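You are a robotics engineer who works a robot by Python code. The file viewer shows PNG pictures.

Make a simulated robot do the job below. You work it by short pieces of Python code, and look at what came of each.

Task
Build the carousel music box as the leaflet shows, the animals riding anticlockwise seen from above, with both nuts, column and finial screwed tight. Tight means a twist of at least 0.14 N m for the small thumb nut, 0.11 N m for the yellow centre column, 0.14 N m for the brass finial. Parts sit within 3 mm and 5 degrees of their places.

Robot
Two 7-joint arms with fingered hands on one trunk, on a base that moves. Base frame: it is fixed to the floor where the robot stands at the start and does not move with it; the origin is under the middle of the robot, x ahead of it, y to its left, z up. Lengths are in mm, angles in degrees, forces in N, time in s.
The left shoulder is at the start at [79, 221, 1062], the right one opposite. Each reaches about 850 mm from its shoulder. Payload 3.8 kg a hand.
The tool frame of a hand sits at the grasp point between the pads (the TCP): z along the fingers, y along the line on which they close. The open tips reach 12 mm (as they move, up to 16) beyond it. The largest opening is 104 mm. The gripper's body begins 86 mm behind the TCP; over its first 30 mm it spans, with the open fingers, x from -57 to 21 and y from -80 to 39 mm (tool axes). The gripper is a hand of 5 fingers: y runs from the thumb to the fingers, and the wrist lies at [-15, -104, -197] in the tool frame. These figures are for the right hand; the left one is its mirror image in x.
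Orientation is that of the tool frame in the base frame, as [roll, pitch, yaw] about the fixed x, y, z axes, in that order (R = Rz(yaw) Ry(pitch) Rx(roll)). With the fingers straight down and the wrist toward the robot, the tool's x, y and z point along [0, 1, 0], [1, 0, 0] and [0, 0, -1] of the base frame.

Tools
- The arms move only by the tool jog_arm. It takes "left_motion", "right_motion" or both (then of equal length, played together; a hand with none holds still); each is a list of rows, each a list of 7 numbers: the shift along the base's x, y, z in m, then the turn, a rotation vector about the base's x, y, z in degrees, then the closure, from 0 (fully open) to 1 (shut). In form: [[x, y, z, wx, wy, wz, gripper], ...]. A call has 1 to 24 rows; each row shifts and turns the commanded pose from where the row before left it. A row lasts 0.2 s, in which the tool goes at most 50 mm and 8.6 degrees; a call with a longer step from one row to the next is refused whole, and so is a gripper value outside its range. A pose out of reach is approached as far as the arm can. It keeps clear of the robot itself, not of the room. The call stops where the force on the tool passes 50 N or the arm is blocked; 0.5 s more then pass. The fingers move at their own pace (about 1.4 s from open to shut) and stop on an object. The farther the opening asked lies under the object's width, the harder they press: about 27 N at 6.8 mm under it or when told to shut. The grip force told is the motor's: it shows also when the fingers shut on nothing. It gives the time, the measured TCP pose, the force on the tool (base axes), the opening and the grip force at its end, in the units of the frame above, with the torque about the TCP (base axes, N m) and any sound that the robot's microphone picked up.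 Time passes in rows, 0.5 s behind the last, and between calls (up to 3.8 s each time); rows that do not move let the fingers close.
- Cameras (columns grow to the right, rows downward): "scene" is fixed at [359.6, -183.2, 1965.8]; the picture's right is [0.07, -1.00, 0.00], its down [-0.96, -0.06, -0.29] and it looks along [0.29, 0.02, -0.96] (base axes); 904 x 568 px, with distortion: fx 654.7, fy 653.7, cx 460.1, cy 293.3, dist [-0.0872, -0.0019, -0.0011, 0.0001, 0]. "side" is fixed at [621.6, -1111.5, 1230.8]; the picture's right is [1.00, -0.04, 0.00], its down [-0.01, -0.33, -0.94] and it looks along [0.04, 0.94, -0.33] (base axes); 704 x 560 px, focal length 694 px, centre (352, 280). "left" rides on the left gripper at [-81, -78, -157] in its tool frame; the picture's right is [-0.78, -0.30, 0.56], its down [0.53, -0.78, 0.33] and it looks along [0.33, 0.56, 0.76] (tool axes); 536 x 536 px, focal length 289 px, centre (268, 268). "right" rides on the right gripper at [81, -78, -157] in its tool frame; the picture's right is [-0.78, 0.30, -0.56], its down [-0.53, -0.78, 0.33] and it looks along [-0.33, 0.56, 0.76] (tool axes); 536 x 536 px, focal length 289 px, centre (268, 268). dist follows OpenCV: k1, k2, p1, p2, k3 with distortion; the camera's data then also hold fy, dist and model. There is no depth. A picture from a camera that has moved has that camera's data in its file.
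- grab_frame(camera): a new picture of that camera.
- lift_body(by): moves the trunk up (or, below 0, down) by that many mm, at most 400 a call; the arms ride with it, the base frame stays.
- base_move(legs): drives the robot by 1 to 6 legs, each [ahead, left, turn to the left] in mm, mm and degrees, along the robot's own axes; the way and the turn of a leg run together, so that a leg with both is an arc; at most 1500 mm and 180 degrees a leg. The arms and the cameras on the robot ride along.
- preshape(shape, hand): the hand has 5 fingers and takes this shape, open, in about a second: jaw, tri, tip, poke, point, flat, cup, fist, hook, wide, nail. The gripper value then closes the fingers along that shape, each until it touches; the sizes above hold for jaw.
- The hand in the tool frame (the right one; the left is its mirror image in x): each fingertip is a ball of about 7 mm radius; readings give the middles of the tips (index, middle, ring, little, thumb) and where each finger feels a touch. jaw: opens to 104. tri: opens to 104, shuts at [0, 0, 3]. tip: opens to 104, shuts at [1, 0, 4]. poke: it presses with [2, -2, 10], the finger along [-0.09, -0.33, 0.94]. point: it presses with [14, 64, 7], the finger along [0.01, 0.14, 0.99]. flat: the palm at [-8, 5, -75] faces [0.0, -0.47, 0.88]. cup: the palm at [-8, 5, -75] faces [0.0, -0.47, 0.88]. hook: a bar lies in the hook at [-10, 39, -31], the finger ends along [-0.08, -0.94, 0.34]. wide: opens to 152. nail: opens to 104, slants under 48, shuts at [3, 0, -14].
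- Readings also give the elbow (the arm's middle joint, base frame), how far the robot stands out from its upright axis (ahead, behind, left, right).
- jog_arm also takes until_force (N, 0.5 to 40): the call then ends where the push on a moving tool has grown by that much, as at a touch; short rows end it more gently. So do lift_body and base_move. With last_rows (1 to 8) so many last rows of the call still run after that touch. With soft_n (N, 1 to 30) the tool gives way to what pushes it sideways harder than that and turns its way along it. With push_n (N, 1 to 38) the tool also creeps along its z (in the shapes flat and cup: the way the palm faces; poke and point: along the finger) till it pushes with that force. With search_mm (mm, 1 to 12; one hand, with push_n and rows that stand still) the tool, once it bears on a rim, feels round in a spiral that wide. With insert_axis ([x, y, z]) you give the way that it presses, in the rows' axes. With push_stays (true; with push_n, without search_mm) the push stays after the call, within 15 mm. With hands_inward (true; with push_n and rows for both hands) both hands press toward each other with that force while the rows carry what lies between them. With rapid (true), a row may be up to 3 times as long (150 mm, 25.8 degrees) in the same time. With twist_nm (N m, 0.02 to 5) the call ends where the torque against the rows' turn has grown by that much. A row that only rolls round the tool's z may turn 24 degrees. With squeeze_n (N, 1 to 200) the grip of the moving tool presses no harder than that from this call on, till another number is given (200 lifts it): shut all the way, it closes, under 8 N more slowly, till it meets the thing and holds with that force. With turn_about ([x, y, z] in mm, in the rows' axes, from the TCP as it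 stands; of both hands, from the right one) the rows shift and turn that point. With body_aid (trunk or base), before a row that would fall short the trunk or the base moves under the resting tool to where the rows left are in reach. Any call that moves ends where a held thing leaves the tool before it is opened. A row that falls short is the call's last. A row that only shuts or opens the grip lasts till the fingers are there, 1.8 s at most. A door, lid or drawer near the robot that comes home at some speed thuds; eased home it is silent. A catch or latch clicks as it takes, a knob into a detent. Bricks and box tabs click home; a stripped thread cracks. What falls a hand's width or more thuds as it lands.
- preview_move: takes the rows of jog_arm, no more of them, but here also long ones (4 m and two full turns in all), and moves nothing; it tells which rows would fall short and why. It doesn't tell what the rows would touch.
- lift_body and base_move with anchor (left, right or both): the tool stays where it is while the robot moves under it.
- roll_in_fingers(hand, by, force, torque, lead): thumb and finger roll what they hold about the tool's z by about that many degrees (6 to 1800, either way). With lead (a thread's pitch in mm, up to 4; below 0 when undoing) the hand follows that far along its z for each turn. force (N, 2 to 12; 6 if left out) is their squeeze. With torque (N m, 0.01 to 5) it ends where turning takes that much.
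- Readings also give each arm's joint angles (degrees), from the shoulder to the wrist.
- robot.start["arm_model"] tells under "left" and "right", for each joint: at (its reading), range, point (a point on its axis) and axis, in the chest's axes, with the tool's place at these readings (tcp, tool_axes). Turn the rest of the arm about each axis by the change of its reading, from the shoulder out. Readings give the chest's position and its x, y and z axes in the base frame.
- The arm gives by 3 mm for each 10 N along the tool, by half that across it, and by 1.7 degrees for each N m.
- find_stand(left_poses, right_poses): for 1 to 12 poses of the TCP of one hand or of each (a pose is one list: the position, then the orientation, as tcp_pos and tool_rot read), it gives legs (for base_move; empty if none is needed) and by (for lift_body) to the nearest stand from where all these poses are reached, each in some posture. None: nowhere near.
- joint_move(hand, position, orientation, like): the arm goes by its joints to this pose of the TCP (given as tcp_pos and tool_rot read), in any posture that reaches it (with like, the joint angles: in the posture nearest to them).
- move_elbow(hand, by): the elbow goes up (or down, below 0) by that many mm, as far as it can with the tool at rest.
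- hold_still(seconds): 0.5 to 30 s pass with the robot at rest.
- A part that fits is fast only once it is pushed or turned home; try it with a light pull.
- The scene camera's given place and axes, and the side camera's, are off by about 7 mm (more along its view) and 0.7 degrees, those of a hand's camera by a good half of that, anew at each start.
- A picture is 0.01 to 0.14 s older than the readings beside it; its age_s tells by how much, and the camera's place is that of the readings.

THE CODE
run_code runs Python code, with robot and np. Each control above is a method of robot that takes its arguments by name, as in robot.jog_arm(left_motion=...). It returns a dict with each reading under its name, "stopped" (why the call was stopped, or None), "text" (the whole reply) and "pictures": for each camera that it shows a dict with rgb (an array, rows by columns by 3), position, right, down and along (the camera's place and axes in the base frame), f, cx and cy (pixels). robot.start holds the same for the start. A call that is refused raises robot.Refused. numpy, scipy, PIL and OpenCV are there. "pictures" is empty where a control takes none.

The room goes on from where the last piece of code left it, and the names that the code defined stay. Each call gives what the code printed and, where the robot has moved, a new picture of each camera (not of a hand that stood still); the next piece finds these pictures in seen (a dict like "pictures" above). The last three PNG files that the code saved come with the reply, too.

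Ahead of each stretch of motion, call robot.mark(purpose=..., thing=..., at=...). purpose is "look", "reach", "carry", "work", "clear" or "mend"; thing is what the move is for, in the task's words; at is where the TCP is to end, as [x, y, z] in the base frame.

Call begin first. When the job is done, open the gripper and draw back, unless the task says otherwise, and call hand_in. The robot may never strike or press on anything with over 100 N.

Request:
begin()

```text
The code runs in /workdir/runs/start0.
time: 0.0
left_tcp_pos: [476.1, -38.1, 1077.4]
left_tool_rot: [180.0, 0.1, 90.0]
left_ft_force: [-0.3, 0.2, 0.4]
left_moment: [0.01, 0.01, -0.02]
left_width: 103.8
left_grasp_force: 0.0
left_shape: jaw
left_fingertips: [[-5.5, 58.5, 2.6], [10.7, 59.0, 4.1], [27.8, 59.5, 0.7], [43.8, 57.1, -19.2], [-0.2, -58.5, 2.3]]
left_joint angles: [111.0, 13.2, -60.3, 102.2, 63.3, -115.2, 75.1]
left_elbow: [365.0, 264.4, 1113.4]
right_tcp_pos: [391.5, -450.2, 1139.5]
right_tool_rot: [-179.9, 0.0, 90.0]
right_ft_force: [-0.2, -1.2, 0.2]
right_moment: [-0.04, -0.01, 0.0]
right_width: 103.5
right_grasp_force: 0.0
right_shape: jaw
right_fingertips: [[5.9, 57.7, 3.2], [-11.1, 58.7, 4.3], [-27.9, 59.0, 0.2], [-42.9, 57.0, -18.9], [0.5, -58.6, 2.1]]
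right_joint angles: [43.3, 85.2, 26.6, 105.8, 90.5, -109.4, 14.5]
right_elbow: [107.6, -512.3, 1063.2]
trunk travel left (down, up): [-150.0, 306.0]
robot x, y, heading: [-1.6, 1.9, 0.0]
stands out: [552.0, 316.0, 328.0, 574.0]
chest position: [41.5, 0.2, 1072.4]
chest axes: [[0.97, 0.0, -0.243], [0.0, 1.0, 0.0001], [0.243, -0.0001, 0.97]]
at 0 s; pictures: scene, right, left, side
```

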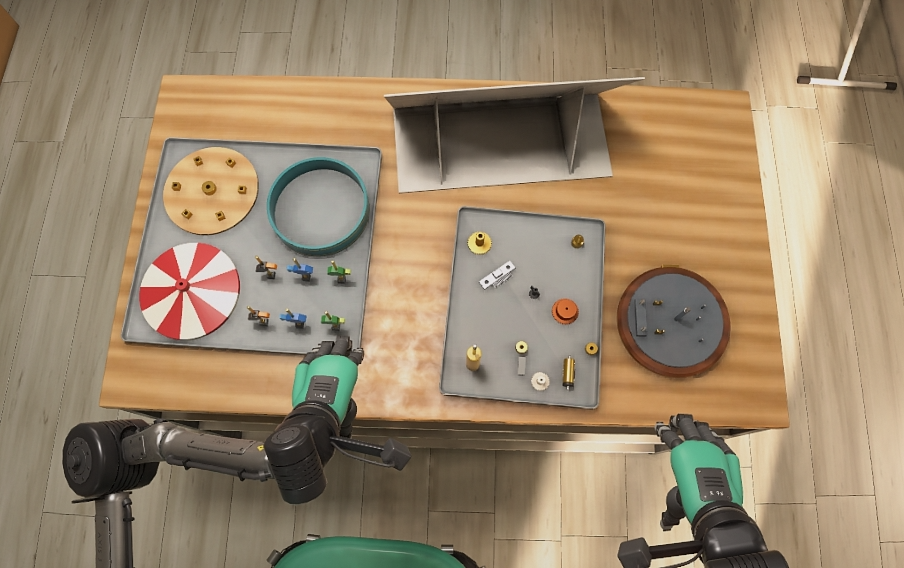

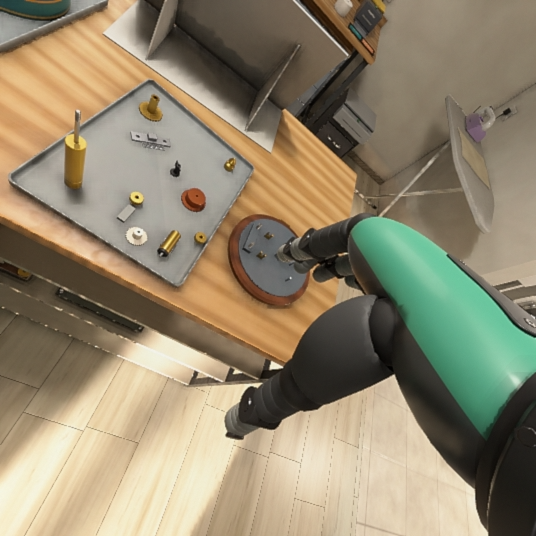

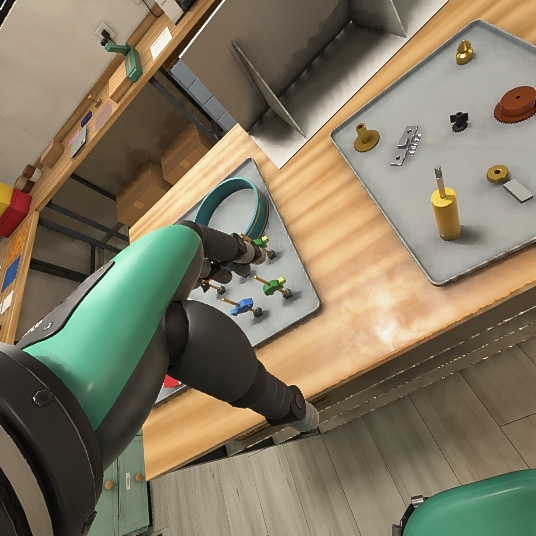

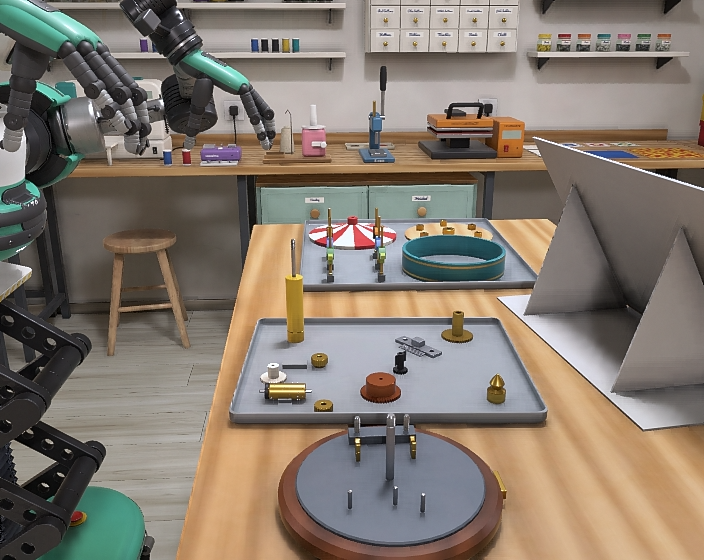

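```python
from PIL import Image
import cv2, os, json
print(os.getcwd())
S=robot.start
print(S.keys())
for k,v in S['pictures'].items():
    print(k,{a:(b if a!='rgb' else b.shape) for a,b in v.items()})
print(S['arm_model'])
def save(img,name,box=None,s=1):
    if box is not None:
        img=img[box[1]:box[3],box[0]:box[2]]
    if s!=1:
        img=cv2.resize(img,None,fx=s,fy=s,interpolation=cv2.INTER_CUBIC)
    Image.fromarray(np.ascontiguousarray(img)).save(name)
P0=S['pictures']
save(P0['scene']['rgb'],'a.png',(430,190,750,420),4)
save(P0['scene']['rgb'],'b.png',(110,125,400,365),4)
save(P0['side']['rgb'],'c.png',(220,200,560,560),3)
```

```text
/workdir/runs/start0
dict_keys(['stopped', 'text', 'time', 'left_tcp_pos', 'left_tool_rot', 'left_ft_force', 'left_moment', 'left_width', 'left_grasp_force', 'left_shape', 'left_fingertips', 'left_joint angles', 'left_elbow', 'right_tcp_pos', 'right_tool_rot', 'right_ft_force', 'right_moment', 'right_width', 'right_grasp_force', 'right_shape', 'right_fingertips', 'right_joint angles', 'right_elbow', 'trunk travel left (down, up)', 'robot x, y, heading', 'stands out', 'chest position', 'chest axes', 'pictures', 'arm_model'])
scene {'position': array([ 359.6, -183.2, 1965.8]), 'right': array([ 0.065 , -0.9979,  0.    ]), 'down': array([-0.9562, -0.0623, -0.2861]), 'along': array([ 0.2855,  0.0186, -0.9582]), 'f': 654.7, 'cx': 460.1, 'cy': 293.3, 'fy': 653.7, 'dist': array([-0.0872, -0.0019, -0.0011,  0.0001,  0.    ]), 'model': 'radial', 'age_s': 0.043, 'rgb': (568, 904, 3)}
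right {'position': array([ 313.4, -369.4, 1298. ]), 'right': array([ 0.2957, -0.7773,  0.5552]), 'down': array([-0.777 , -0.5338, -0.3336]), 'along': array([ 0.5558, -0.3328, -0.7619]), 'f': 288.7, 'cx': 268.0, 'cy': 268.0, 'age_s': 0.043, 'rgb': (536, 536, 3)}
left {'position': array([ 398.4, -119.9, 1235.3]), 'right': array([-0.2958, -0.7755, -0.5578]), 'down': array([-0.777 ,  0.5349, -0.3316]), 'along': array([ 0.5556,  0.3353, -0.7609]), 'f': 288.7, 'cx': 268.0, 'cy': 268.0, 'age_s': 0.025, 'rgb': (536, 536, 3)}
side {'position': array([  621.6, -1111.5,  1230.8]), 'right': array([ 0.9992, -0.0393,  0.    ]), 'down': array([-0.013 , -0.33  , -0.9439]), 'along': array([ 0.0371,  0.9432, -0.3302]), 'f': 693.9, 'cx': 352.0, 'cy': 280.0, 'age_s': 0.029, 'rgb': (560, 704, 3)}
{'left': {'at': [111.0, 13.24, -60.27, 102.17, 63.28, -115.17, 75.07], 'range': [[-66.0, 170.0], [-23.0, 147.0], [-147.0, 147.0], [2.0, 144.0], [-164.0, 164.0], [-115.0, 115.0], [-172.0, 172.0]], 'point': [[39.7, 152.2, 0.2], [39.7, 221.2, 0.2], [119.3, 241.3, 30.8], [305.2, 263.1, 117.9], [312.2, 172.7, 178.4], [271.2, -22.4, 278.5], [314.0, -22.4, 244.0]], 'axis': [[0.0, -1.0, 0.0001], [-0.3586, 0.0001, 0.9335], [-0.9087, -0.229, -0.3491], [0.4174, -0.4829, -0.7698], [0.1841, 0.8745, -0.4488], [-0.6073, -0.2578, -0.7515], [-0.7778, -0.0001, 0.6285]], 'slides': [False, False, False, False, False, False, False], 'tcp': [420.4, -37.4, 112.6], 'tool_axes': [[-0.0001, 1.0, -0.0001], [0.97, 0.0002, 0.2429], [0.2429, -0.0001, -0.97]]}, 'right': {'at': [43.28, 85.18, 26.65, 105.83, 90.47, -109.42, 14.47], 'range': [[-66.0, 170.0], [-23.0, 147.0], [-147.0, 147.0], [2.0, 144.0], [-164.0, 164.0], [-115.0, 115.0], [-172.0, 172.0]], 'point': [[39.6, -151.9, 0.2], [39.6, -221.0, 0.2], [44.7, -308.3, -5.1], [66.6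, -513.1, 10.2], [104.1, -517.0, 112.5], [174.4, -464.4, 317.5], [217.2, -464.4, 282.9]], 'axis': [[0.0, -1.0, 0.0001], [-0.7278, -0.0001, -0.6858], [0.0576, -0.9965, -0.061], [-0.9372, -0.075, 0.3406], [0.3152, 0.2357, 0.9193], [0.157, -0.9683, 0.1945], [0.7779, -0.0001, -0.6284]], 'slides': [False, False, False, False, False, False, False], 'tcp': [323.7, -449.4, 151.6], 'tool_axes': [[0.0, 1.0, -0.0001], [0.97, 0.0, 0.2431], [0.2431, -0.0001, -0.97]]}}
at 0 s; pictures: a.png, b.png, c.png
```

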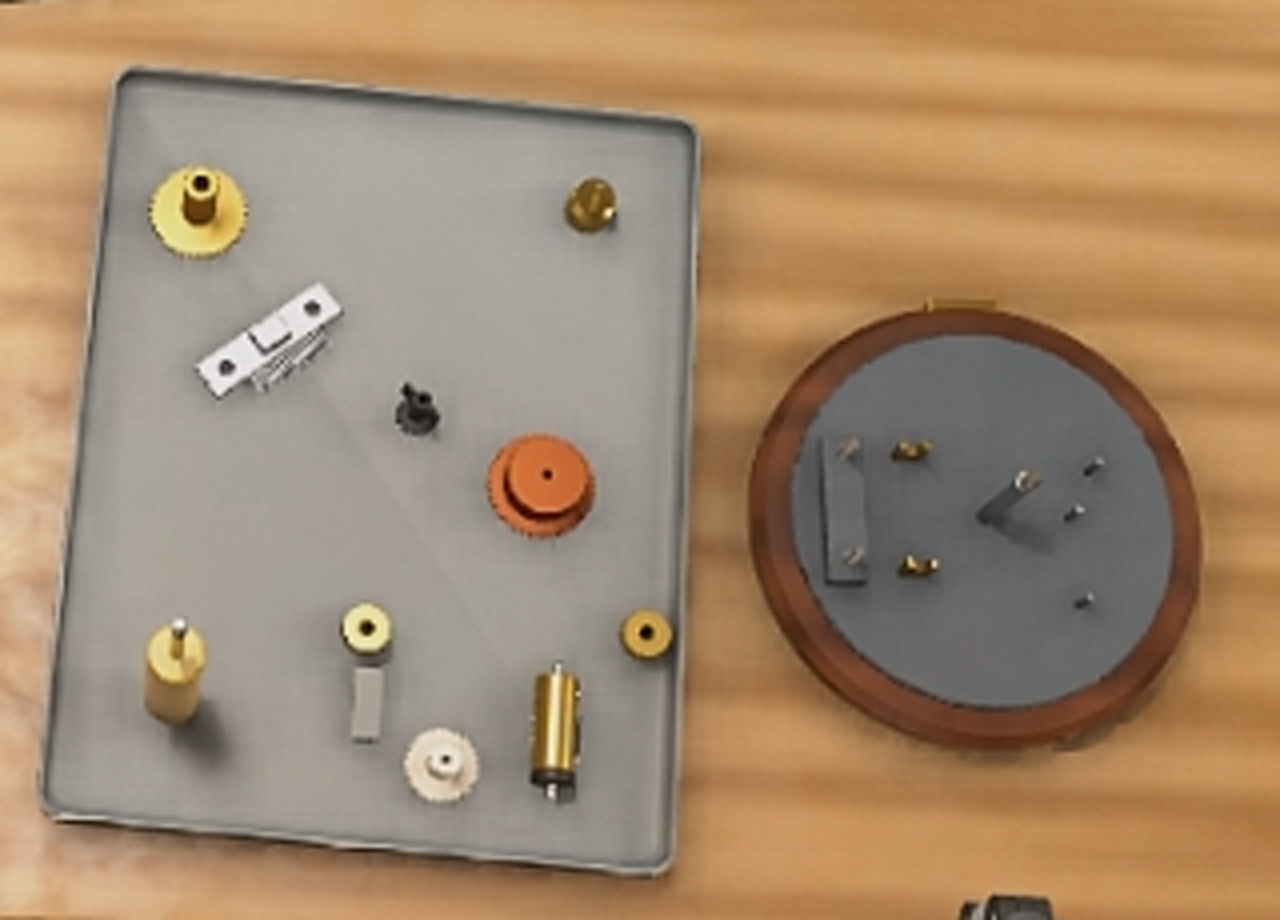

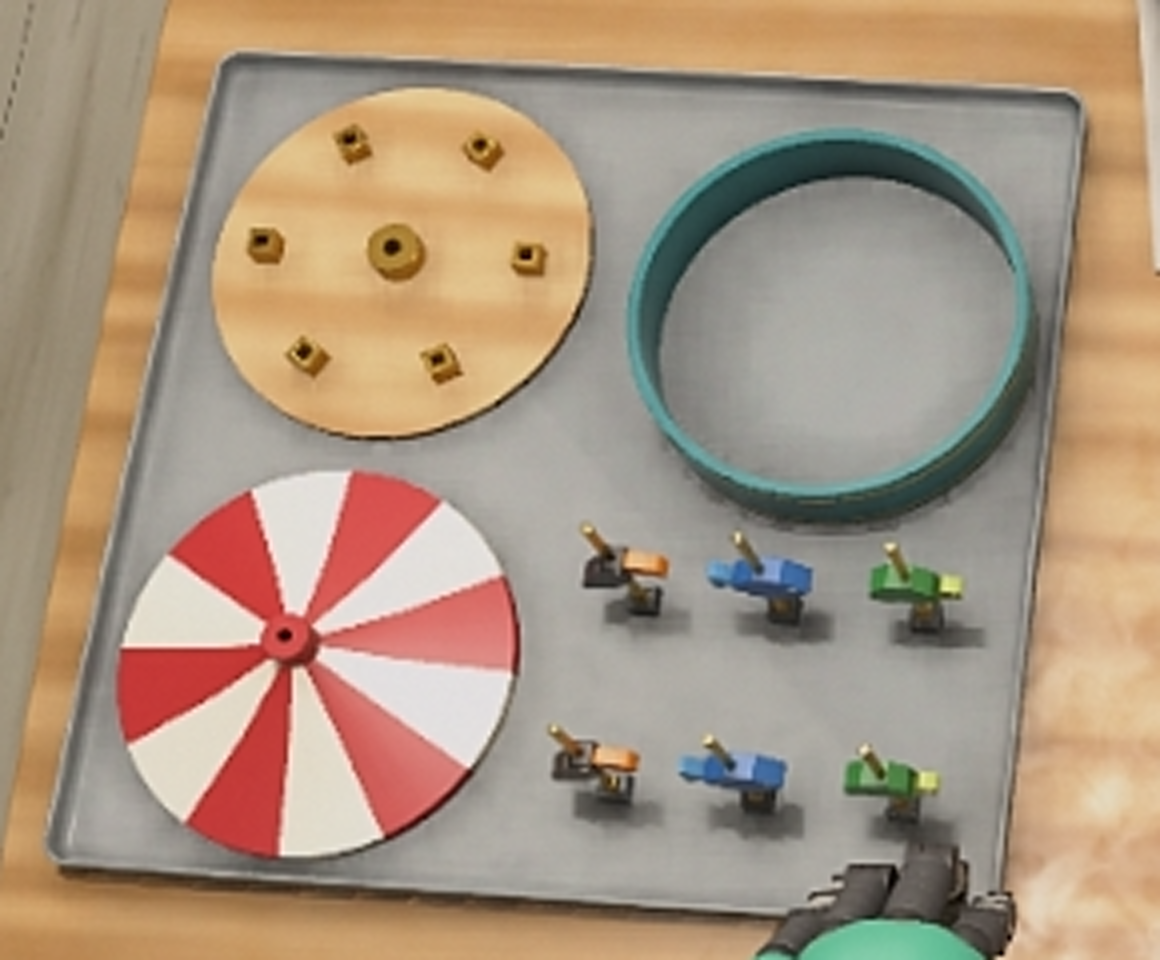

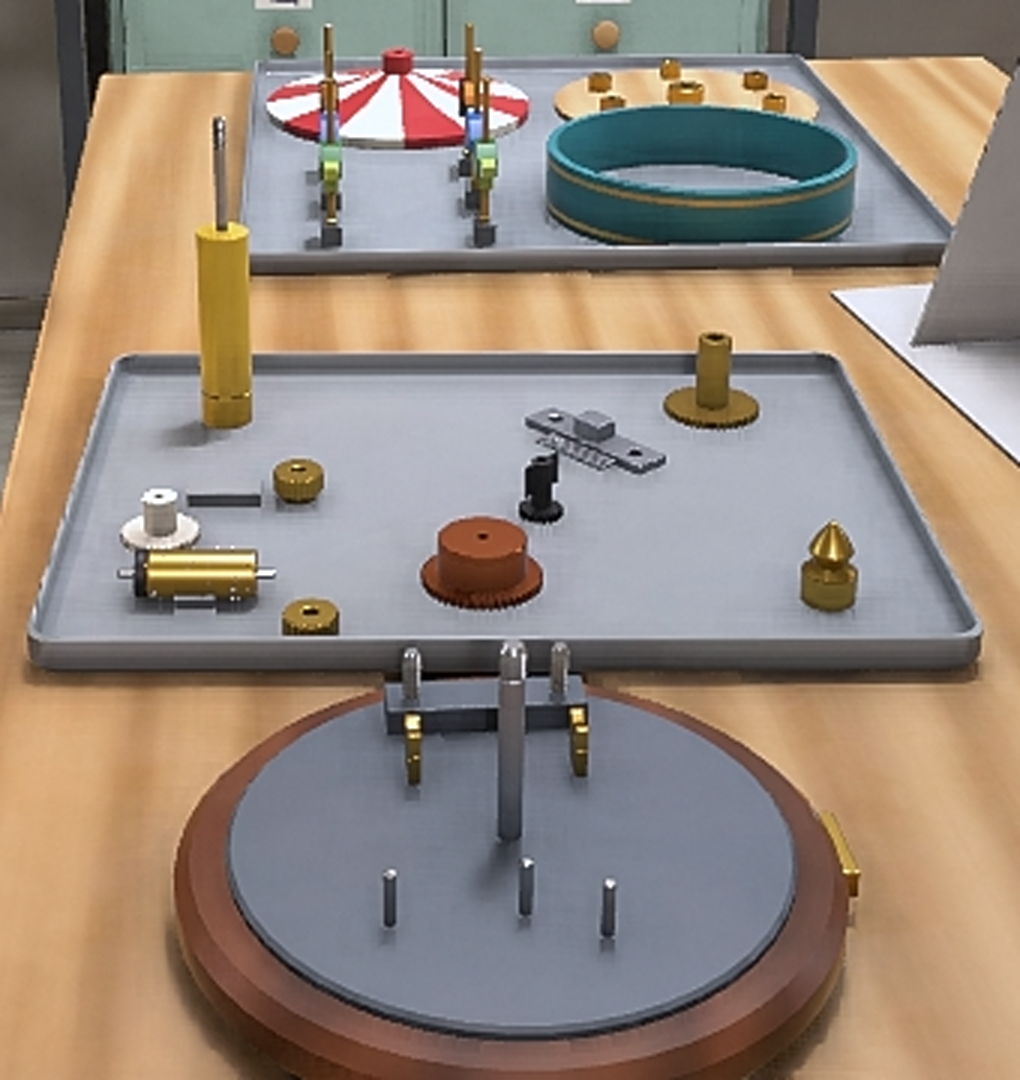

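```python
from scipy.spatial.transform import Rotation as Rot
from scipy.optimize import least_squares
np.set_printoptions(precision=2,suppress=True,linewidth=160)
def camR(c): 
    R=np.array([c['right'],c['down'],c['along']],float)
    u,s,vt=np.linalg.svd(R); return u@vt
def K(c): return np.array([[c['f'],0,c['cx']],[0,c.get('fy',c['f']),c['cy']],[0,0,1.]])
def proj(c,p):
    p=np.atleast_2d(np.array(p,float))
    q=(p-np.array(c['position']))@camR(c).T
    x=q[:,0]/q[:,2]; y=q[:,1]/q[:,2]
    if 'dist' in c and c['dist'] is not None:
        k1,k2,p1,p2,k3=c['dist']; r2=x*x+y*y; d=1+k1*r2+k2*r2*r2+k3*r2**3
        x,y=x*d+2*p1*x*y+p2*(r2+2*x*x), y*d+p1*(r2+2*y*y)+2*p2*x*y
    o=np.stack([c['f']*x+c['cx'],c.get('fy',c['f'])*y+c['cy']],1)
    return o[0] if len(o)==1 else o
def ray(c,uv):
    uv=np.array(uv,float).reshape(1,1,2)
    d=np.array(c['dist'],float) if 'dist' in c else np.zeros(5)
    n=cv2.undistortPoints(uv,K(c),d).ravel()
    v=camR(c).T@np.array([n[0],n[1],1.]); return v/np.linalg.norm(v)
def onz(c,uv,z):
    v=ray(c,uv); o=np.array(c['position']); return o+v*(z-o[2])/v[2]
def tri(obs):
    A=np.zeros((3,3));b=np.zeros(3)
    for c,uv in obs:
        v=ray(c,uv);M=np.eye(3)-np.outer(v,v);A+=M;b+=M@np.array(c['position'])
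    p=np.linalg.solve(A,b)
    return p,[np.round(proj(c,p)-np.array(uv),1) for c,uv in obs]
sc,sd,L0,R0=P0['scene'],P0['side'],P0['left'],P0['right']
def A_(x,y): return (430+(x+.5)/4-.5,190+(y+.5)/4-.5)
def B_(x,y): return (110+(x+.5)/4-.5,125+(y+.5)/4-.5)
def C_(x,y): return (220+(x+.5)/3-.5,200+(y+.5)/3-.5)
pts={'coltop':(A_(179,626),C_(219,119)),'geartop':(A_(200,183),C_(715,338)),'barrel':(A_(547,474),C_(483,537)),'white':(A_(445,761),C_(159,495)),
'nut1':(A_(367,627),C_(298,468)),'nut2':(A_(647,632),C_(310,610)),'shaft':(A_(1027,481),C_(512,645)),'pinA':(A_(1098,464),C_(610,881)),'pinB':(A_(1078,511),C_(527,860)),'pinC':(A_(1089,600),C_(390,871)),
'canopy':(B_(285,635),C_(398,50)),'boardL':((385,96),(535,138)),'standNL':((399,192),(499,297)),'standNR':((611,177),(641,429)),'tableNL':((100,406),(254,225)),'tableFL':((164,75),(548,219))}
for k,(a,b) in pts.items(): print(k,*tri([(sc,a),(sd,b)]))
```

```text
coltop [ 574.47 -191.35  968.47] [array([-0.1, -1.2]), array([-1.3,  0.3])]
geartop [ 806.94 -190.1   855.35] [array([ 0.2, -2.2]), array([-2.6,  0.9])]
barrel [ 683.74 -353.15  836.27] [array([ 0. , -1.6]), array([-2.2,  0.7])]
white [ 550.16 -311.11  837.49] [array([-0.1, -1.2]), array([-1.6,  0.3])]
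nut1 [ 608.71 -275.44  831.91] [array([-0.1, -1.2]), array([-1.5,  0.4])]
nut2 [ 614.23 -399.8   830.82] [array([-0.1, -1. ]), array([-1.5,  0.4])]
shaft [ 675.94 -549.16  900.58] [array([ 0., -2.]), array([-3.5,  1. ])]
pinA [ 700.93 -599.21  850.27] [array([ 0., -2.]), array([-3.9,  1.2])]
pinB [ 677.86 -588.86  850.93] [array([-0. , -1.8]), array([-3.4,  1. ])]
pinC [ 637.13 -592.22  850.81] [array([-0.1, -1.6]), array([-3.2,  0.9])]
canopy [676.21 338.44 866.95] [array([ 0. , -1.8]), array([-1.5,  0.5])]
boardL [ 945.04  -28.05 1079.58] [array([ 0.8, -3.6]), array([-3.3,  1.8])]
standNL [905.31 -30.35 816.07] [array([ 0.5, -3.4]), array([-3.7,  1.5])]
standNR [ 967.66 -441.92  811.32] [array([ 0.9, -3.4]), array([-5.8,  2.1])]
tableNL [451.36 472.18 815.32] [array([-0. , -1.6]), array([-1.2,  0.3])]
tableFL [1149.9   493.42  814.54] [array([ 0.5, -3.6]), array([-3. ,  1.4])]
at 0 s; pictures: none, as the robot has not moved
```

```python
def rect(c,z,x0,x1,y0,y1,res):
    xs=np.arange(x1,x0,-res); ys=np.arange(y1,y0,-res)
    X,Y=np.meshgrid(xs,ys,indexing='ij')
    P=np.stack([X.ravel(),Y.ravel(),np.full(X.size,z)],1)
    uv=proj(c,P); q=(P-np.array(c['position']))@camR(c).T
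    bad=(q[:,2]<=0)|(np.hypot(q[:,0],q[:,1])/np.abs(q[:,2])>1.5)
    uv[bad]=-100
    return cv2.remap(c['rgb'],uv[:,0].reshape(X.shape).astype(np.float32),uv[:,1].reshape(X.shape).astype(np.float32),cv2.INTER_CUBIC)
def grid(im,x0,x1,y0,y1,res,step):
    im=im.copy()
    for x in np.arange(np.ceil(x0/step)*step,x1,step):
        r=int((x1-x)/res); cv2.line(im,(0,r),(im.shape[1],r),(0,255,255),1); cv2.putText(im,str(int(x)),(2,r-2),0,0.4,(255,0,0),1)
    for y in np.arange(np.ceil(y0/step)*step,y1,step):
        r=int((y1-y)/res); cv2.line(im,(r,0),(r,im.shape[0]),(0,255,255),1); cv2.putText(im,str(int(y)),(r+2,12),0,0.4,(255,0,0),1)
    return im
a=(-600,3000,-2400,1800,6)
save(grid(rect(sc,0,*a),*a,500),'a.png')
save(grid(rect(R0,0,*a),*a,500),'b.png')
save(R0['rgb'],'c.png',None,2)
for uv in [(645,78),(385,96)]: print(onz(sc,uv,1079))
for uv in [(750,91),(789,427),(164,75),(100,406),(598,93),(393,108)]: print(onz(sc,uv,813))
for uv in [(799,80),(895,86),(845,78)]: print(onz(sc,uv,10))
```

```text
[1001.26 -437.18 1079.  ]
[ 938.79  -27.42 1079.  ]
[1181.74 -735.22  813.  ]
[ 492.72 -760.55  813.  ]
[1141.97  493.37  813.  ]
[448.63 472.81 813.  ]
[1149.25 -414.87  813.  ]
[1085.27    0.18  813.  ]
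[ 1819.18 -1307.48    10.  ]
[ 1834.11 -1679.64    10.  ]
[ 1846.73 -1486.01    10.  ]
at 0 s; pictures: a.png, b.png, c.png
```

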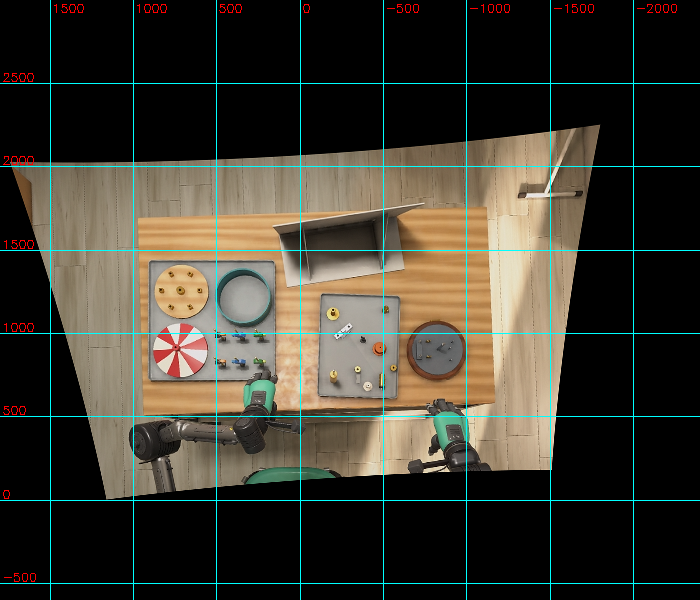

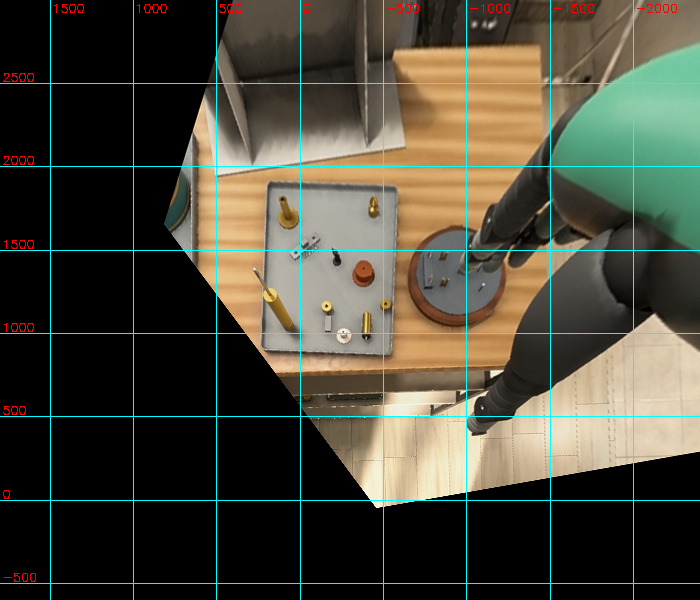

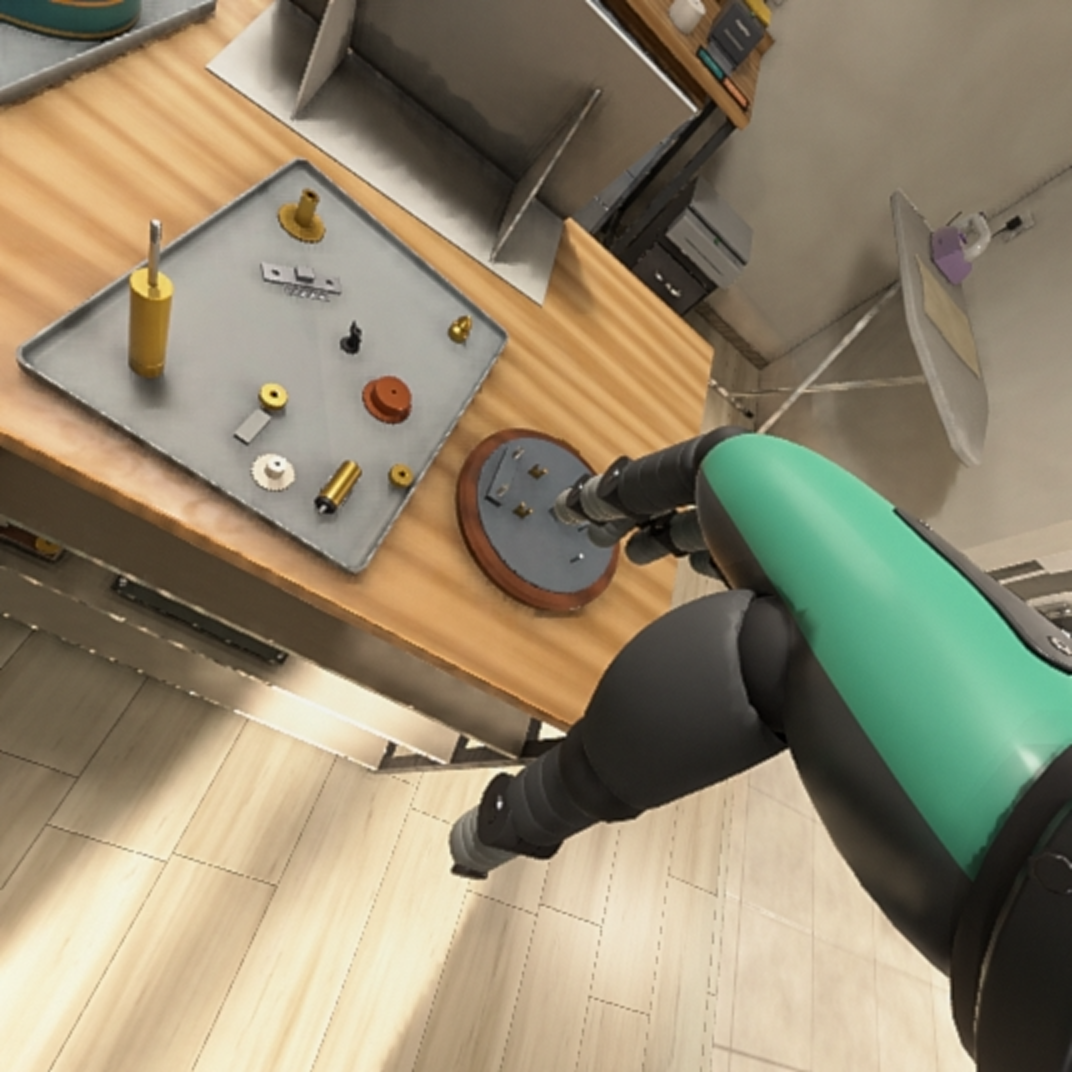

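```python
for uv in [(762,368),(668,880),(680,760),(660,1060),(714,1040),(712,880),(716,700),(750,413),(380,768),(1000,900)]:
    print(uv,onz(R0,(uv[0]/2,uv[1]/2),0))
for z in (800,900):
  for uv in [(975,463),(897,192),(987,400),(925,390)]:
    print('iron',z,uv,onz(R0,(uv[0]/2,uv[1]/2),z))
for z in (250,350,450):
  print('base',z,[onz(sc,uv,z) for uv in [(365,536),(270,560),(478,562),(300,540),(445,545)]])
print('stool',[onz(sd,uv,0) for uv in [(111,355),(186,348),(172,330),(246,330),(490,320)]])
save(R0['rgb'],'a.png',(280,200,536,536),3)
save(sd['rgb'],'b.png',(0,0,260,560),2)
save(L0['rgb'],'c.png',None,2)
```

```text
(762, 368) [ 2917.01 -1766.75     0.  ]
(668, 880) [  563.17 -1659.39     0.  ]
(680, 760) [  879.03 -1634.53     0.  ]
(660, 1060) [  195.46 -1720.69     0.  ]
(714, 1040) [  267.28 -1897.75     0.  ]
(712, 880) [  613.48 -1825.52     0.  ]
(716, 700) [ 1124.7  -1749.47     0.  ]
(750, 413) [ 2536.98 -1726.71     0.  ]
(380, 768) [ 516.49 -787.93    0.  ]
(1000, 900) [ 1062.44 -3562.72     0.  ]
iron 800 (975, 463) [ 1784.31 -1802.68   800.  ]
iron 800 (897, 192) [ 3088.75 -1524.12   800.  ]
iron 800 (987, 400) [ 2248.25 -1993.99   800.  ]
iron 800 (925, 390) [ 1874.89 -1553.55   800.  ]
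iron 900 (975, 463) [ 1488.95 -1514.88   900.  ]
iron 900 (897, 192) [ 2531.45 -1292.25   900.  ]
iron 900 (987, 400) [ 1859.72 -1667.77   900.  ]
iron 900 (925, 390) [ 1561.34 -1315.77   900.  ]
base 250 [array([223.19,  45.83, 250.  ]), array([146.5 , 277.58, 250.  ]), array([ 180.63, -239.17,  250.  ]), array([200.75, 207.81, 250.  ]), array([ 215.78, -154.95,  250.  ])]
base 350 [array([231.14,  32.48, 350.  ]), array([158.92, 250.72, 350.  ]), array([ 191.06, -235.91,  350.  ]), array([210.01, 185.02, 350.  ]), array([ 224.16, -156.59,  350.  ])]
base 450 [array([239.09,  19.13, 450.  ]), array([171.34, 223.87, 450.  ]), array([ 201.49, -232.65,  450.  ]), array([219.27, 162.23, 450.  ]), array([ 232.55, -158.24,  450.  ])]
stool [array([-264.96, 1511.48,    0.  ]), array([  29.91, 1567.88,    0.  ]), array([ -67.74, 1761.53,    0.  ]), array([ 261.6 , 1748.57,    0.  ]), array([1373.8 , 1820.68,    0.  ])]
at 0 s; pictures: a.png, b.png, c.png
```

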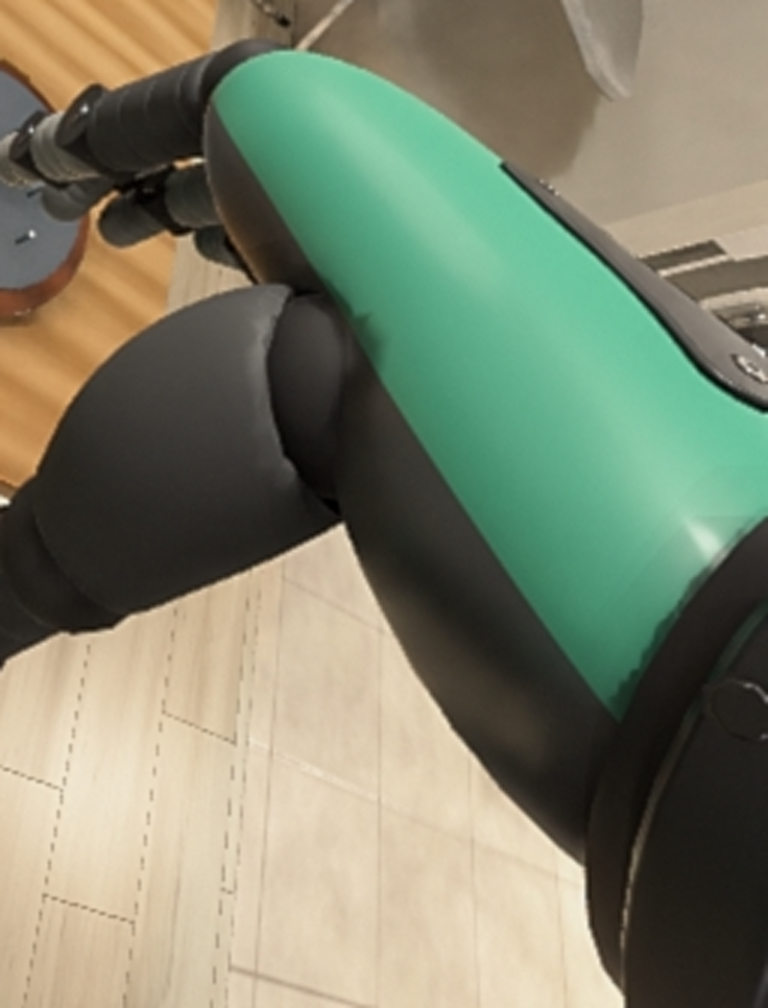

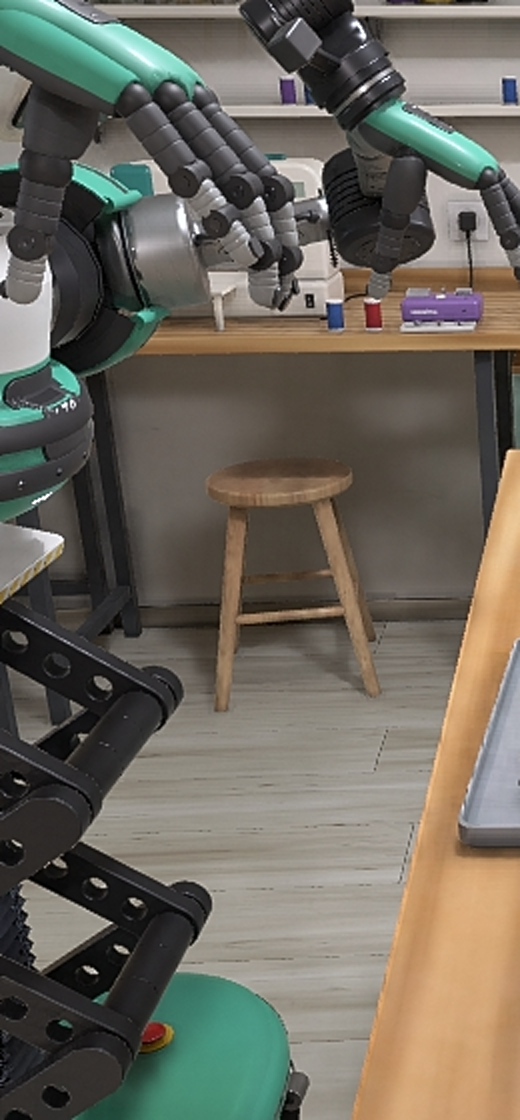

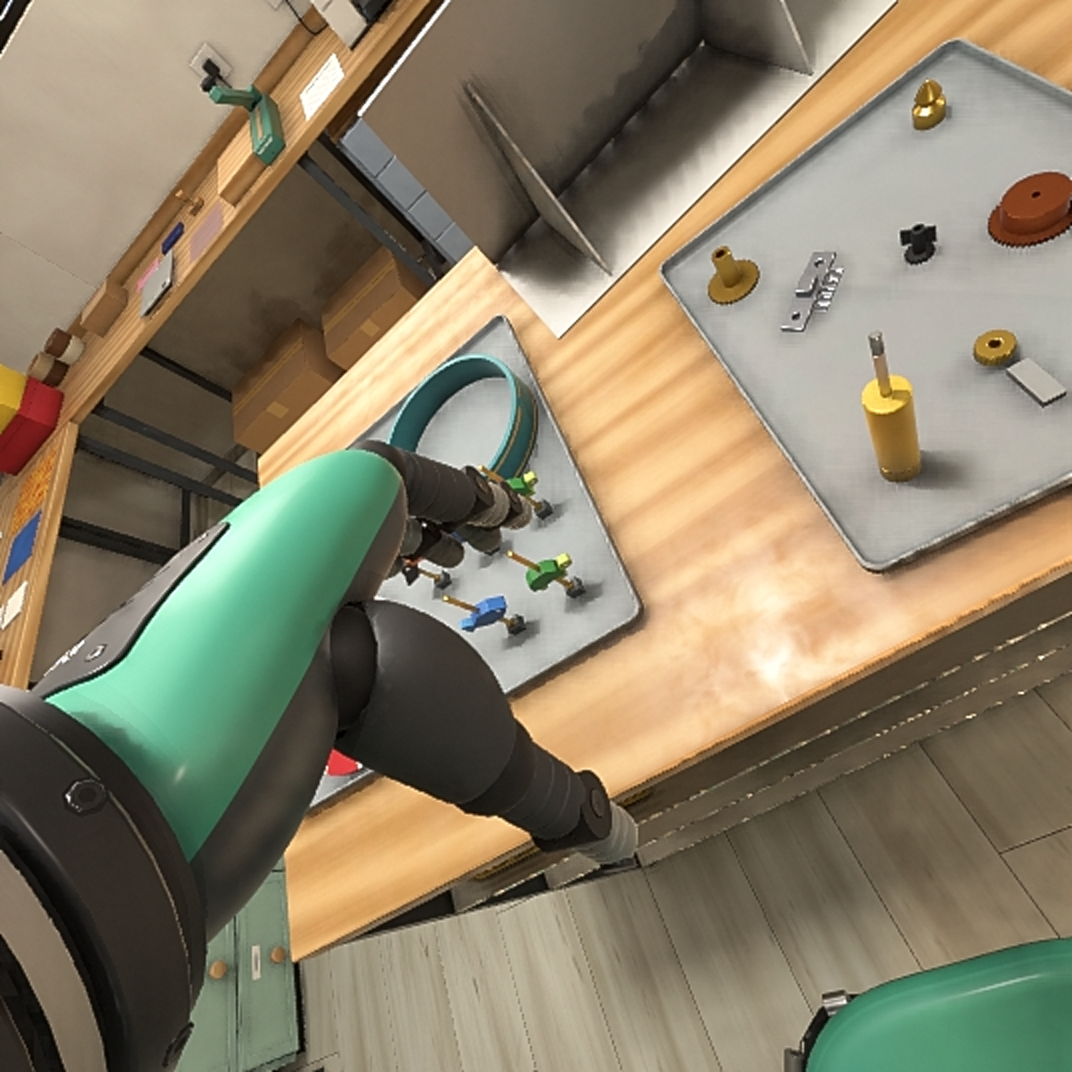

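```python
AM=S['arm_model']
def RE(rpy): return Rot.from_euler('xyz',rpy,degrees=True).as_matrix()
def ER(R): return Rot.from_matrix(R).as_euler('xyz',degrees=True)
def RV(v): return Rot.from_rotvec(np.radians(np.array(v,float))).as_matrix()
def VR(R): return np.degrees(Rot.from_matrix(R).as_rotvec())
def Rz(a): return RV([0,0,a])
def unit(v): v=np.array(v,float); return v/np.linalg.norm(v)
def ortho(R):
    u,s,vt=np.linalg.svd(R); return u@vt
def fk(h,q,chest=None):
    m=AM[h]; R=np.eye(3); t=np.zeros(3); pts=[]
    for i in range(7):
        p=np.array(m['point'][i]); pts.append(R@p+t)
        Ri=RV(unit(m['axis'][i])*(q[i]-m['at'][i]))
        t=R@(p-Ri@p)+t; R=R@Ri
    P=R@np.array(m['tcp'])+t; Q=R@ortho(np.array(m['tool_axes']).T); pts=np.array(pts)
    if chest is not None:
        cp,cR=chest; return cR@P+cp,cR@Q,pts@cR.T+cp
    return P,Q,pts
def chest_of(r): return np.array(r['chest position'],float),ortho(np.array(r['chest axes'],float).T)
CH0=chest_of(S)
def chest_at(x,y,hd,dz=0): return Rz(hd)@(CH0[0]+[1.6,-1.9,dz])+[x,y,0],Rz(hd)@CH0[1]
for h in('left','right'):
    P,Q,pts=fk(h,S[h+'_joint angles'],CH0); print(P,ER(Q),S[h+'_tcp_pos']); print(pts)
# camera in tool frame
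CT={}
for h in('left','right'):
    Rt=RE(S[h+'_tool_rot']); c=P0[h]
    CT[h]=(Rt.T@(c['position']-np.array(S[h+'_tcp_pos'])),camR(c)@Rt); print(h,CT[h])
def camat(h,P,Q):
    Rc=CT[h][1]@Q.T
    return dict(position=P+Q@CT[h][0],right=Rc[0],down=Rc[1],along=Rc[2],f=288.7,cx=268.,cy=268.)
# hand mask of left camera
poly=np.array([(0,345),(20,343),(75,290),(125,245),(180,218),(240,228),(268,250),(250,285),(215,300),(255,350),(300,385),(322,420),(300,437),(230,405),(170,375),(105,465),(100,536),(0,536)])
mask=np.zeros((536,536),np.uint8); cv2.fillPoly(mask,[poly],1)
from scipy.ndimage import distance_transform_edt as edt, map_coordinates
free=np.pad(1-mask,100); DT=edt(free)-edt(1-free)
TL,TR=np.array([1001,-437,1079.]),np.array([939,-27,1079.]); BL,BR=np.array([1140,-416,818.]),np.array([1078,-6,818.])
BP=np.array([TL+(TR-TL)*u+(BL-TL)*v for u in np.linspace(0,1,5) for v in np.linspace(0,1,4)])
nB=unit(np.cross(BL-TL,TR-TL)); print(nB)
lo=np.array(AM['left']['range'])[:,0]; hi=np.array(AM['left']['range'])[:,1]
q0=np.array(S['left_joint angles'])
def cost(q,ch,verbose=False):
    P,Q,pts=fk('left',q,ch); c=camat('left',P,Q)
    dep=(BP-c['position'])@c['along']
    if dep.min()<30: return 1e3-dep.min()
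    uv=proj(c,BP); d=map_coordinates(DT,[np.clip(uv[:,1]+100,0,735),np.clip(uv[:,0]+100,0,735)],order=1)
    out=np.maximum(0,np.abs(uv-268).max(1)-360)
    pen=np.sum((np.maximum(0,12-d)+out)**2)/300
    e1=unit(TR-TL);e2=unit(BL-TL)
    J=np.stack([proj(c,BP+e1)-uv,proj(c,BP+e2)-uv],2); sv=np.linalg.svd(J,compute_uv=False)[:,1]
    hp=np.array([P+Q@np.array(v) for v in[(0,70,10),(0,-70,10),(55,70,0),(0,0,-120)]]+[c['position']])
    clr=((hp-TL)@nB).min(); zc=min(hp[:,2].min(),pts[3,2]-60)
    pen+=max(0,100-clr)**2/200+max(0,900-zc)**2/200
    if verbose: print('res',sv.min(),sv.mean(),'clr',clr,zc,'pen',pen,'cam',c['position'])
    return pen-6*sv.min()-4*sv.mean()+np.sum(((q-q0)/130)**2)*.5
from scipy.optimize import minimize
rng=np.random.default_rng(0)
import time
for st in [(1200,-1130,20),(1200,-1100,60),(1250,-1080,90)]:
    ch=chest_at(*st); res=[]
    for k in range(10):
        qi=np.clip(q0+rng.normal(0,55,7),lo+10,hi-10)
        r=minimize(cost,qi,args=(ch,),method='L-BFGS-B',bounds=list(zip(lo+12,hi-10)),options=dict(maxiter=60,eps=1e-2)); res.append((r.fun,r.x))
    res.sort(key=lambda a:a[0])
    for f,q in res[:2]:
        print(st,round(f,2),q); cost(q,ch,True); P,Q,pts=fk('left',q,ch); print('  ',P,ER(Q),pts[3])
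```

```text
[ 476.3   -37.43 1079.21] [-179.98   -0.05   89.98] [476.1, -38.1, 1077.4]
[[  80.06  152.4  1062.96]
 [  80.06  221.4  1062.97]
 [ 164.73  241.44 1073.31]
 [ 366.24  263.08 1112.62]
 [ 387.62  172.61 1169.53]
 [ 371.95  -22.56 1276.44]
 [ 405.07  -22.53 1232.56]]
[ 392.41 -449.2  1140.71] [-179.99   -0.04   89.98] [391.5, -450.2, 1139.5]
[[  79.96 -151.7  1062.96]
 [  79.96 -220.8  1062.95]
 [  83.6  -308.1  1056.59]
 [ 108.55 -512.9  1066.14]
 [ 169.83 -516.84 1156.23]
 [ 287.96 -464.33 1337.95]
 [ 321.06 -464.3  1293.97]]
left (array([ -82.08,  -77.7 , -157.76]), array([[-0.77, -0.3 ,  0.56],
       [ 0.54, -0.78,  0.33],
       [ 0.34,  0.56,  0.76]]))
right (array([  80.8 ,  -78.38, -158.36]), array([[-0.78,  0.29, -0.56],
       [-0.53, -0.78,  0.33],
       [-0.33,  0.56,  0.76]]))
[0.87 0.13 0.47]
(1200, -1130, 20) -4.15 [126.06  35.33  51.94  45.66  56.19  93.24 162.  ]
res 0.5691167386314016 0.7010748171675939 clr 117.65009438691166 1104.1133622532964 pen 0.06765147825487786 cam [1315.22 -340.78 1229.05]
   [1139.15 -362.6  1150.41] [-164.09  -40.38 -162.71] [1326.77 -650.41 1164.11]
(1200, -1130, 20) -4.0 [ 104.53   37.73 -107.87   14.03   45.89  -93.54  141.57]
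res 0.3900867657079423 0.5538615166339279 clr 279.09969240821795 903.6782422637775 pen 0.08789804492172142 cam [1583.74 -313.53 1079.5 ]
   [1474.43 -267.79  925.82] [ 164.46   38.73 -103.95] [1381.34 -663.93 1055.99]
(1200, -1100, 60) -2.7 [ 105.35   51.99  -51.13   97.34   46.01 -103.    162.  ]
res 0.17291055769071684 0.49074506468924123 clr 199.9958037825905 1026.0129269087054 pen 0.01745292076277719 cam [1174.46 -464.84 1339.2 ]
   [1242.49 -372.28 1182.78] [-117.16   46.85  -60.38] [ 962.51 -640.63 1086.01]
(1200, -1100, 60) -2.41 [ 120.85    0.06 -127.16   55.57   50.72 -103.     28.58]
res 0.17687361383800088 0.4243366355849423 clr 241.38529836250765 941.4781810613226 pen 0.06873633995232865 cam [1501.83 -540.98  941.48]
   [1365.67 -411.75  990.68] [178.09 -78.39 162.71] [1213.19 -684.64 1130.3 ]
(1250, -1080, 90) -5.51 [ 142.02   -9.89 -129.16   42.67   89.97 -103.     75.94]
res 0.5250188955932339 0.6695445744906119 clr 99.16286939909348 1082.5846667550318 pen 0.00793253141155278 cam [1322.69 -412.39 1210.74]
   [1155.53 -427.33 1113.31] [ 161.29  -15.8  -127.16] [1103.21 -763.26 1222.81]
(1250, -1080, 90) -5.05 [ 112.6    -9.91  -55.49   31.13   -1.9  -100.6    49.69]
res 0.43057626250762615 0.7032844069162728 clr 98.31270374271955 1061.69145586257 pen 0.03375593976627578 cam [1305.42 -374.83 1192.24]
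   [1129.28 -350.92 1114.35] [ 153.48  -16.96 -135.78] [1104.71 -720.59 1121.69]
at 0 s; pictures: none, as the robot has not moved
```

```python
def lims(h): r=np.array(AM[h]['range']); return r[:,0],r[:,1]
def ik(h,P,Q,ch,qi,margin=4,w=0.002):
    l,u=lims(h); qi=np.clip(qi,l+margin+.01,u-margin-.01)
    def f(q):
        p,R,_=fk(h,q,ch); return np.r_[p-P,VR(R@Q.T)*4,(q-qi)*w]
    r=least_squares(f,qi,bounds=(l+margin,u-margin),max_nfev=60)
    return r.x,np.linalg.norm(r.fun[:6])
def viewcost(P,Q,pts_=BP,verbose=False):
    c=camat('left',P,Q)
    dep=(pts_-c['position'])@c['along']
    if dep.min()<30: return 1e3-dep.min()
    uv=proj(c,pts_); d=map_coordinates(DT,[np.clip(uv[:,1]+100,0,735),np.clip(uv[:,0]+100,0,735)],order=1)
    out=np.maximum(0,np.abs(uv-268).max(1)-360)
    pen=np.sum((np.maximum(0,10-d)+out)**2)/300
    e1=unit(TR-TL);e2=unit(BL-TL)
    J=np.stack([proj(c,pts_+e1)-uv,proj(c,pts_+e2)-uv],2); sv=np.linalg.svd(J,compute_uv=False)[:,1]
    hp=np.array([P+Q@np.array(v) for v in[(0,70,10),(0,-70,10),(55,70,0),(0,0,-120)]]+[c['position']])
    clr=((hp-TL)@nB).min(); zc=hp[:,2].min()
    pen+=max(0,80-clr)**2/200+max(0,900-zc)**2/200
    if verbose: print('res',sv.min().round(2),sv.mean().round(2),'clr',clr.round(),zc.round(),'pen',pen.round(2),'cam',c['position'])
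    return pen-6*sv.min()-4*sv.mean()
ctr=(TL+TR+BL+BR)/4
sols=[]
for st in [(1230,-1140,20),(1250,-1090,60)]:
  ch=chest_at(*st); sh=fk('left',q0,ch)[2][1]
  for roll in range(0,360,45):
    cp=ctr+nB*320; v=-nB
    dcam=unit([0.3,-0.3,1]); R1=Rot.align_vectors([v],[dcam])[0].as_matrix(); Rc=(RV(v*roll)@R1).T
    Q=Rc.T@CT['left'][1]; P=cp-Q@CT['left'][0]
    def f(x):
        Q2=RV(x[3:])@Q; P2=cp+x[:3]*5-Q2@CT['left'][0]; w=P2+Q2@np.array([15,-104,-197])
        return viewcost(P2,Q2)+max(0,np.linalg.norm(w-sh)-590)**2/200
    r=minimize(f,np.zeros(6),method='Powell',options=dict(maxfev=900)); x=r.x
    Q2=RV(x[3:])@Q; P2=cp+x[:3]*5-Q2@CT['left'][0]
    best=None
    for k in range(5):
        q,e=ik('left',P2,Q2,ch,q0+(rng.normal(0,60,7) if k else 0),8)
        sc_=e*20+np.linalg.norm(q-q0)
        if best is None or sc_<best[0]: best=(sc_,q,e)
    print(st,roll,round(r.fun,2),P2,ER(Q2),best[1],best[2].round(1)); viewcost(P2,Q2,verbose=True)
    sols.append((st,P2,Q2,best[1]))
```

```text
(1230, -1140, 20) 0 26.55 [1161.53 -329.56  992.92] [-78.97   0.86  88.96] [ -38.84  116.14    4.39   37.94   83.76 -104.11  -66.52] 0.0
res 0.38 0.68 clr 61.0 923.0 pen 30.32 cam [1329.74 -413.99 1040.24]
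(1230, -1140, 20) 45 -3.93 [1231.83 -340.51  986.24] [-107.01   47.18   49.43] [ -33.28  125.81   -6.7    46.11  105.43 -107.   -116.39] 0.0
res 0.43 0.71 clr 119.0 900.0 pen 1.42 cam [1350.35 -399.08 1128.32]
(1230, -1140, 20) 90 -3.85 [1401.74 -277.8  1203.45] [-146.18   42.33  -69.96] [ 147.96   64.43  -97.19   48.24   37.91 -107.    140.49] 0.0
res 0.29 0.53 clr 350.0 1138.0 pen 0.0 cam [1399.34 -339.04 1387.58]
(1230, -1140, 20) 135 6.79 [1139.13 -258.92 1052.36] [146.82  38.58 -88.22] [  -4.17  110.3    -6.73   50.03   49.61 -107.    141.8 ] 0.0
res 0.83 0.88 clr 71.0 1016.0 pen 15.26 cam [1290.17 -245.9  1173.51]
(1230, -1140, 20) 180 -0.99 [1157.72 -291.99 1039.49] [ 160.72    7.41 -107.33] [  41.18  108.46  -28.73   66.45   48.28 -107.    102.73] 0.0
res 0.66 0.81 clr 70.0 1007.0 pen 6.18 cam [1296.98 -266.82 1172.29]
(1230, -1140, 20) 225 -0.92 [1198.94 -287.08  949.78] [ 153.1    10.82 -102.67] [   4.75  103.07   -8.34   63.82   50.45 -107.    122.12] 0.0
res 0.79 0.86 clr 70.0 910.0 pen 7.27 cam [1349.52 -258.6  1068.84]
(1230, -1140, 20) 270 0.37 [1161.93 -329.79 1036.93] [ 148.33   16.13 -116.23] [  60.4   118.18  -52.91   94.77   41.69 -107.    118.7 ] 0.0
res 0.51 0.73 clr 69.0 993.0 pen 6.35 cam [1318.92 -348.19 1149.51]
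(1230, -1140, 20) 315 -4.3 [1273.94 -508.73 1249.4 ] [-83.98 -35.08 120.57] [ -41.4   139.    -81.98   11.18  156.   -107.    -59.07] 153.6
res 0.38 0.51 clr 255.0 1193.0 pen 0.05 cam [1467.95 -512.69 1251.93]
(1250, -1090, 60) 0 38.23 [1171.74 -406.96  996.64] [-77.11   5.93  92.45] [ 112.74   -8.36  139.     29.24  156.   -107.    -75.47] 30.3
res 0.38 0.6 clr 60.0 923.0 pen 41.89 cam [1346.02 -477.03 1045.44]
(1250, -1090, 60) 45 -3.0 [1256.46 -433.71  981.37] [-102.73   58.67   47.23] [ 134.16   18.66 -139.     74.49  100.57 -107.    -96.96] 88.0
res 0.43 0.61 clr 121.0 899.0 pen 2.02 cam [1392.   -488.59 1108.96]
(1250, -1090, 60) 90 4.74 [1285.03 -275.16 1107.43] [-131.07   64.1   -22.54] [  94.47    0.11  -11.98   41.05  -55.49 -105.14  158.72] 0.0
res 0.29 0.55 clr 209.0 1035.0 pen 8.07 cam [1360.66 -380.07 1252.12]
(1250, -1090, 60) 135 -0.69 [1209.93 -298.74  970.85] [ 163.08   12.81 -111.48] [ 120.4    36.22 -109.28   61.73   53.66 -107.    120.58] 0.0
res 0.55 0.78 clr 76.0 942.0 pen 5.76 cam [1340.71 -294.78 1114.16]
(1250, -1090, 60) 180 -1.09 [1156.3  -290.46 1035.9 ] [ 159.79    6.7  -106.74] [ 130.07   30.84 -124.25   48.24   63.57 -107.    108.31] 0.0
res 0.69 0.82 clr 68.0 1003.0 pen 6.35 cam [1297.72 -262.63 1165.85]
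(1250, -1090, 60) 225 -0.73 [1198.87 -293.3   955.57] [ 154.96   12.46 -104.05] [ 120.22   25.04 -125.02   47.54   62.43 -107.    124.62] 0.0
res 0.72 0.84 clr 69.0 918.0 pen 6.98 cam [1345.63 -271.89 1080.73]
(1250, -1090, 60) 270 4.27 [1175.66 -329.58  993.44] [ 135.63    7.16 -118.04] [  64.84   15.26  -16.33   76.54  -64.01 -107.     65.87] 0.0
res 0.44 0.74 clr 78.0 938.0 pen 9.87 cam [1356.91 -342.11 1061.64]
(1250, -1090, 60) 315 -3.83 [1247.72 -533.43 1207.72] [-91.66 -45.64 120.93] [ 162.     16.92 -139.     75.84  102.18 -107.      1.93] 156.3
res 0.33 0.48 clr 217.0 1159.0 pen 0.04 cam [1440.77 -553.2  1206.52]
at 0 s; pictures: none, as the robot has not moved
```

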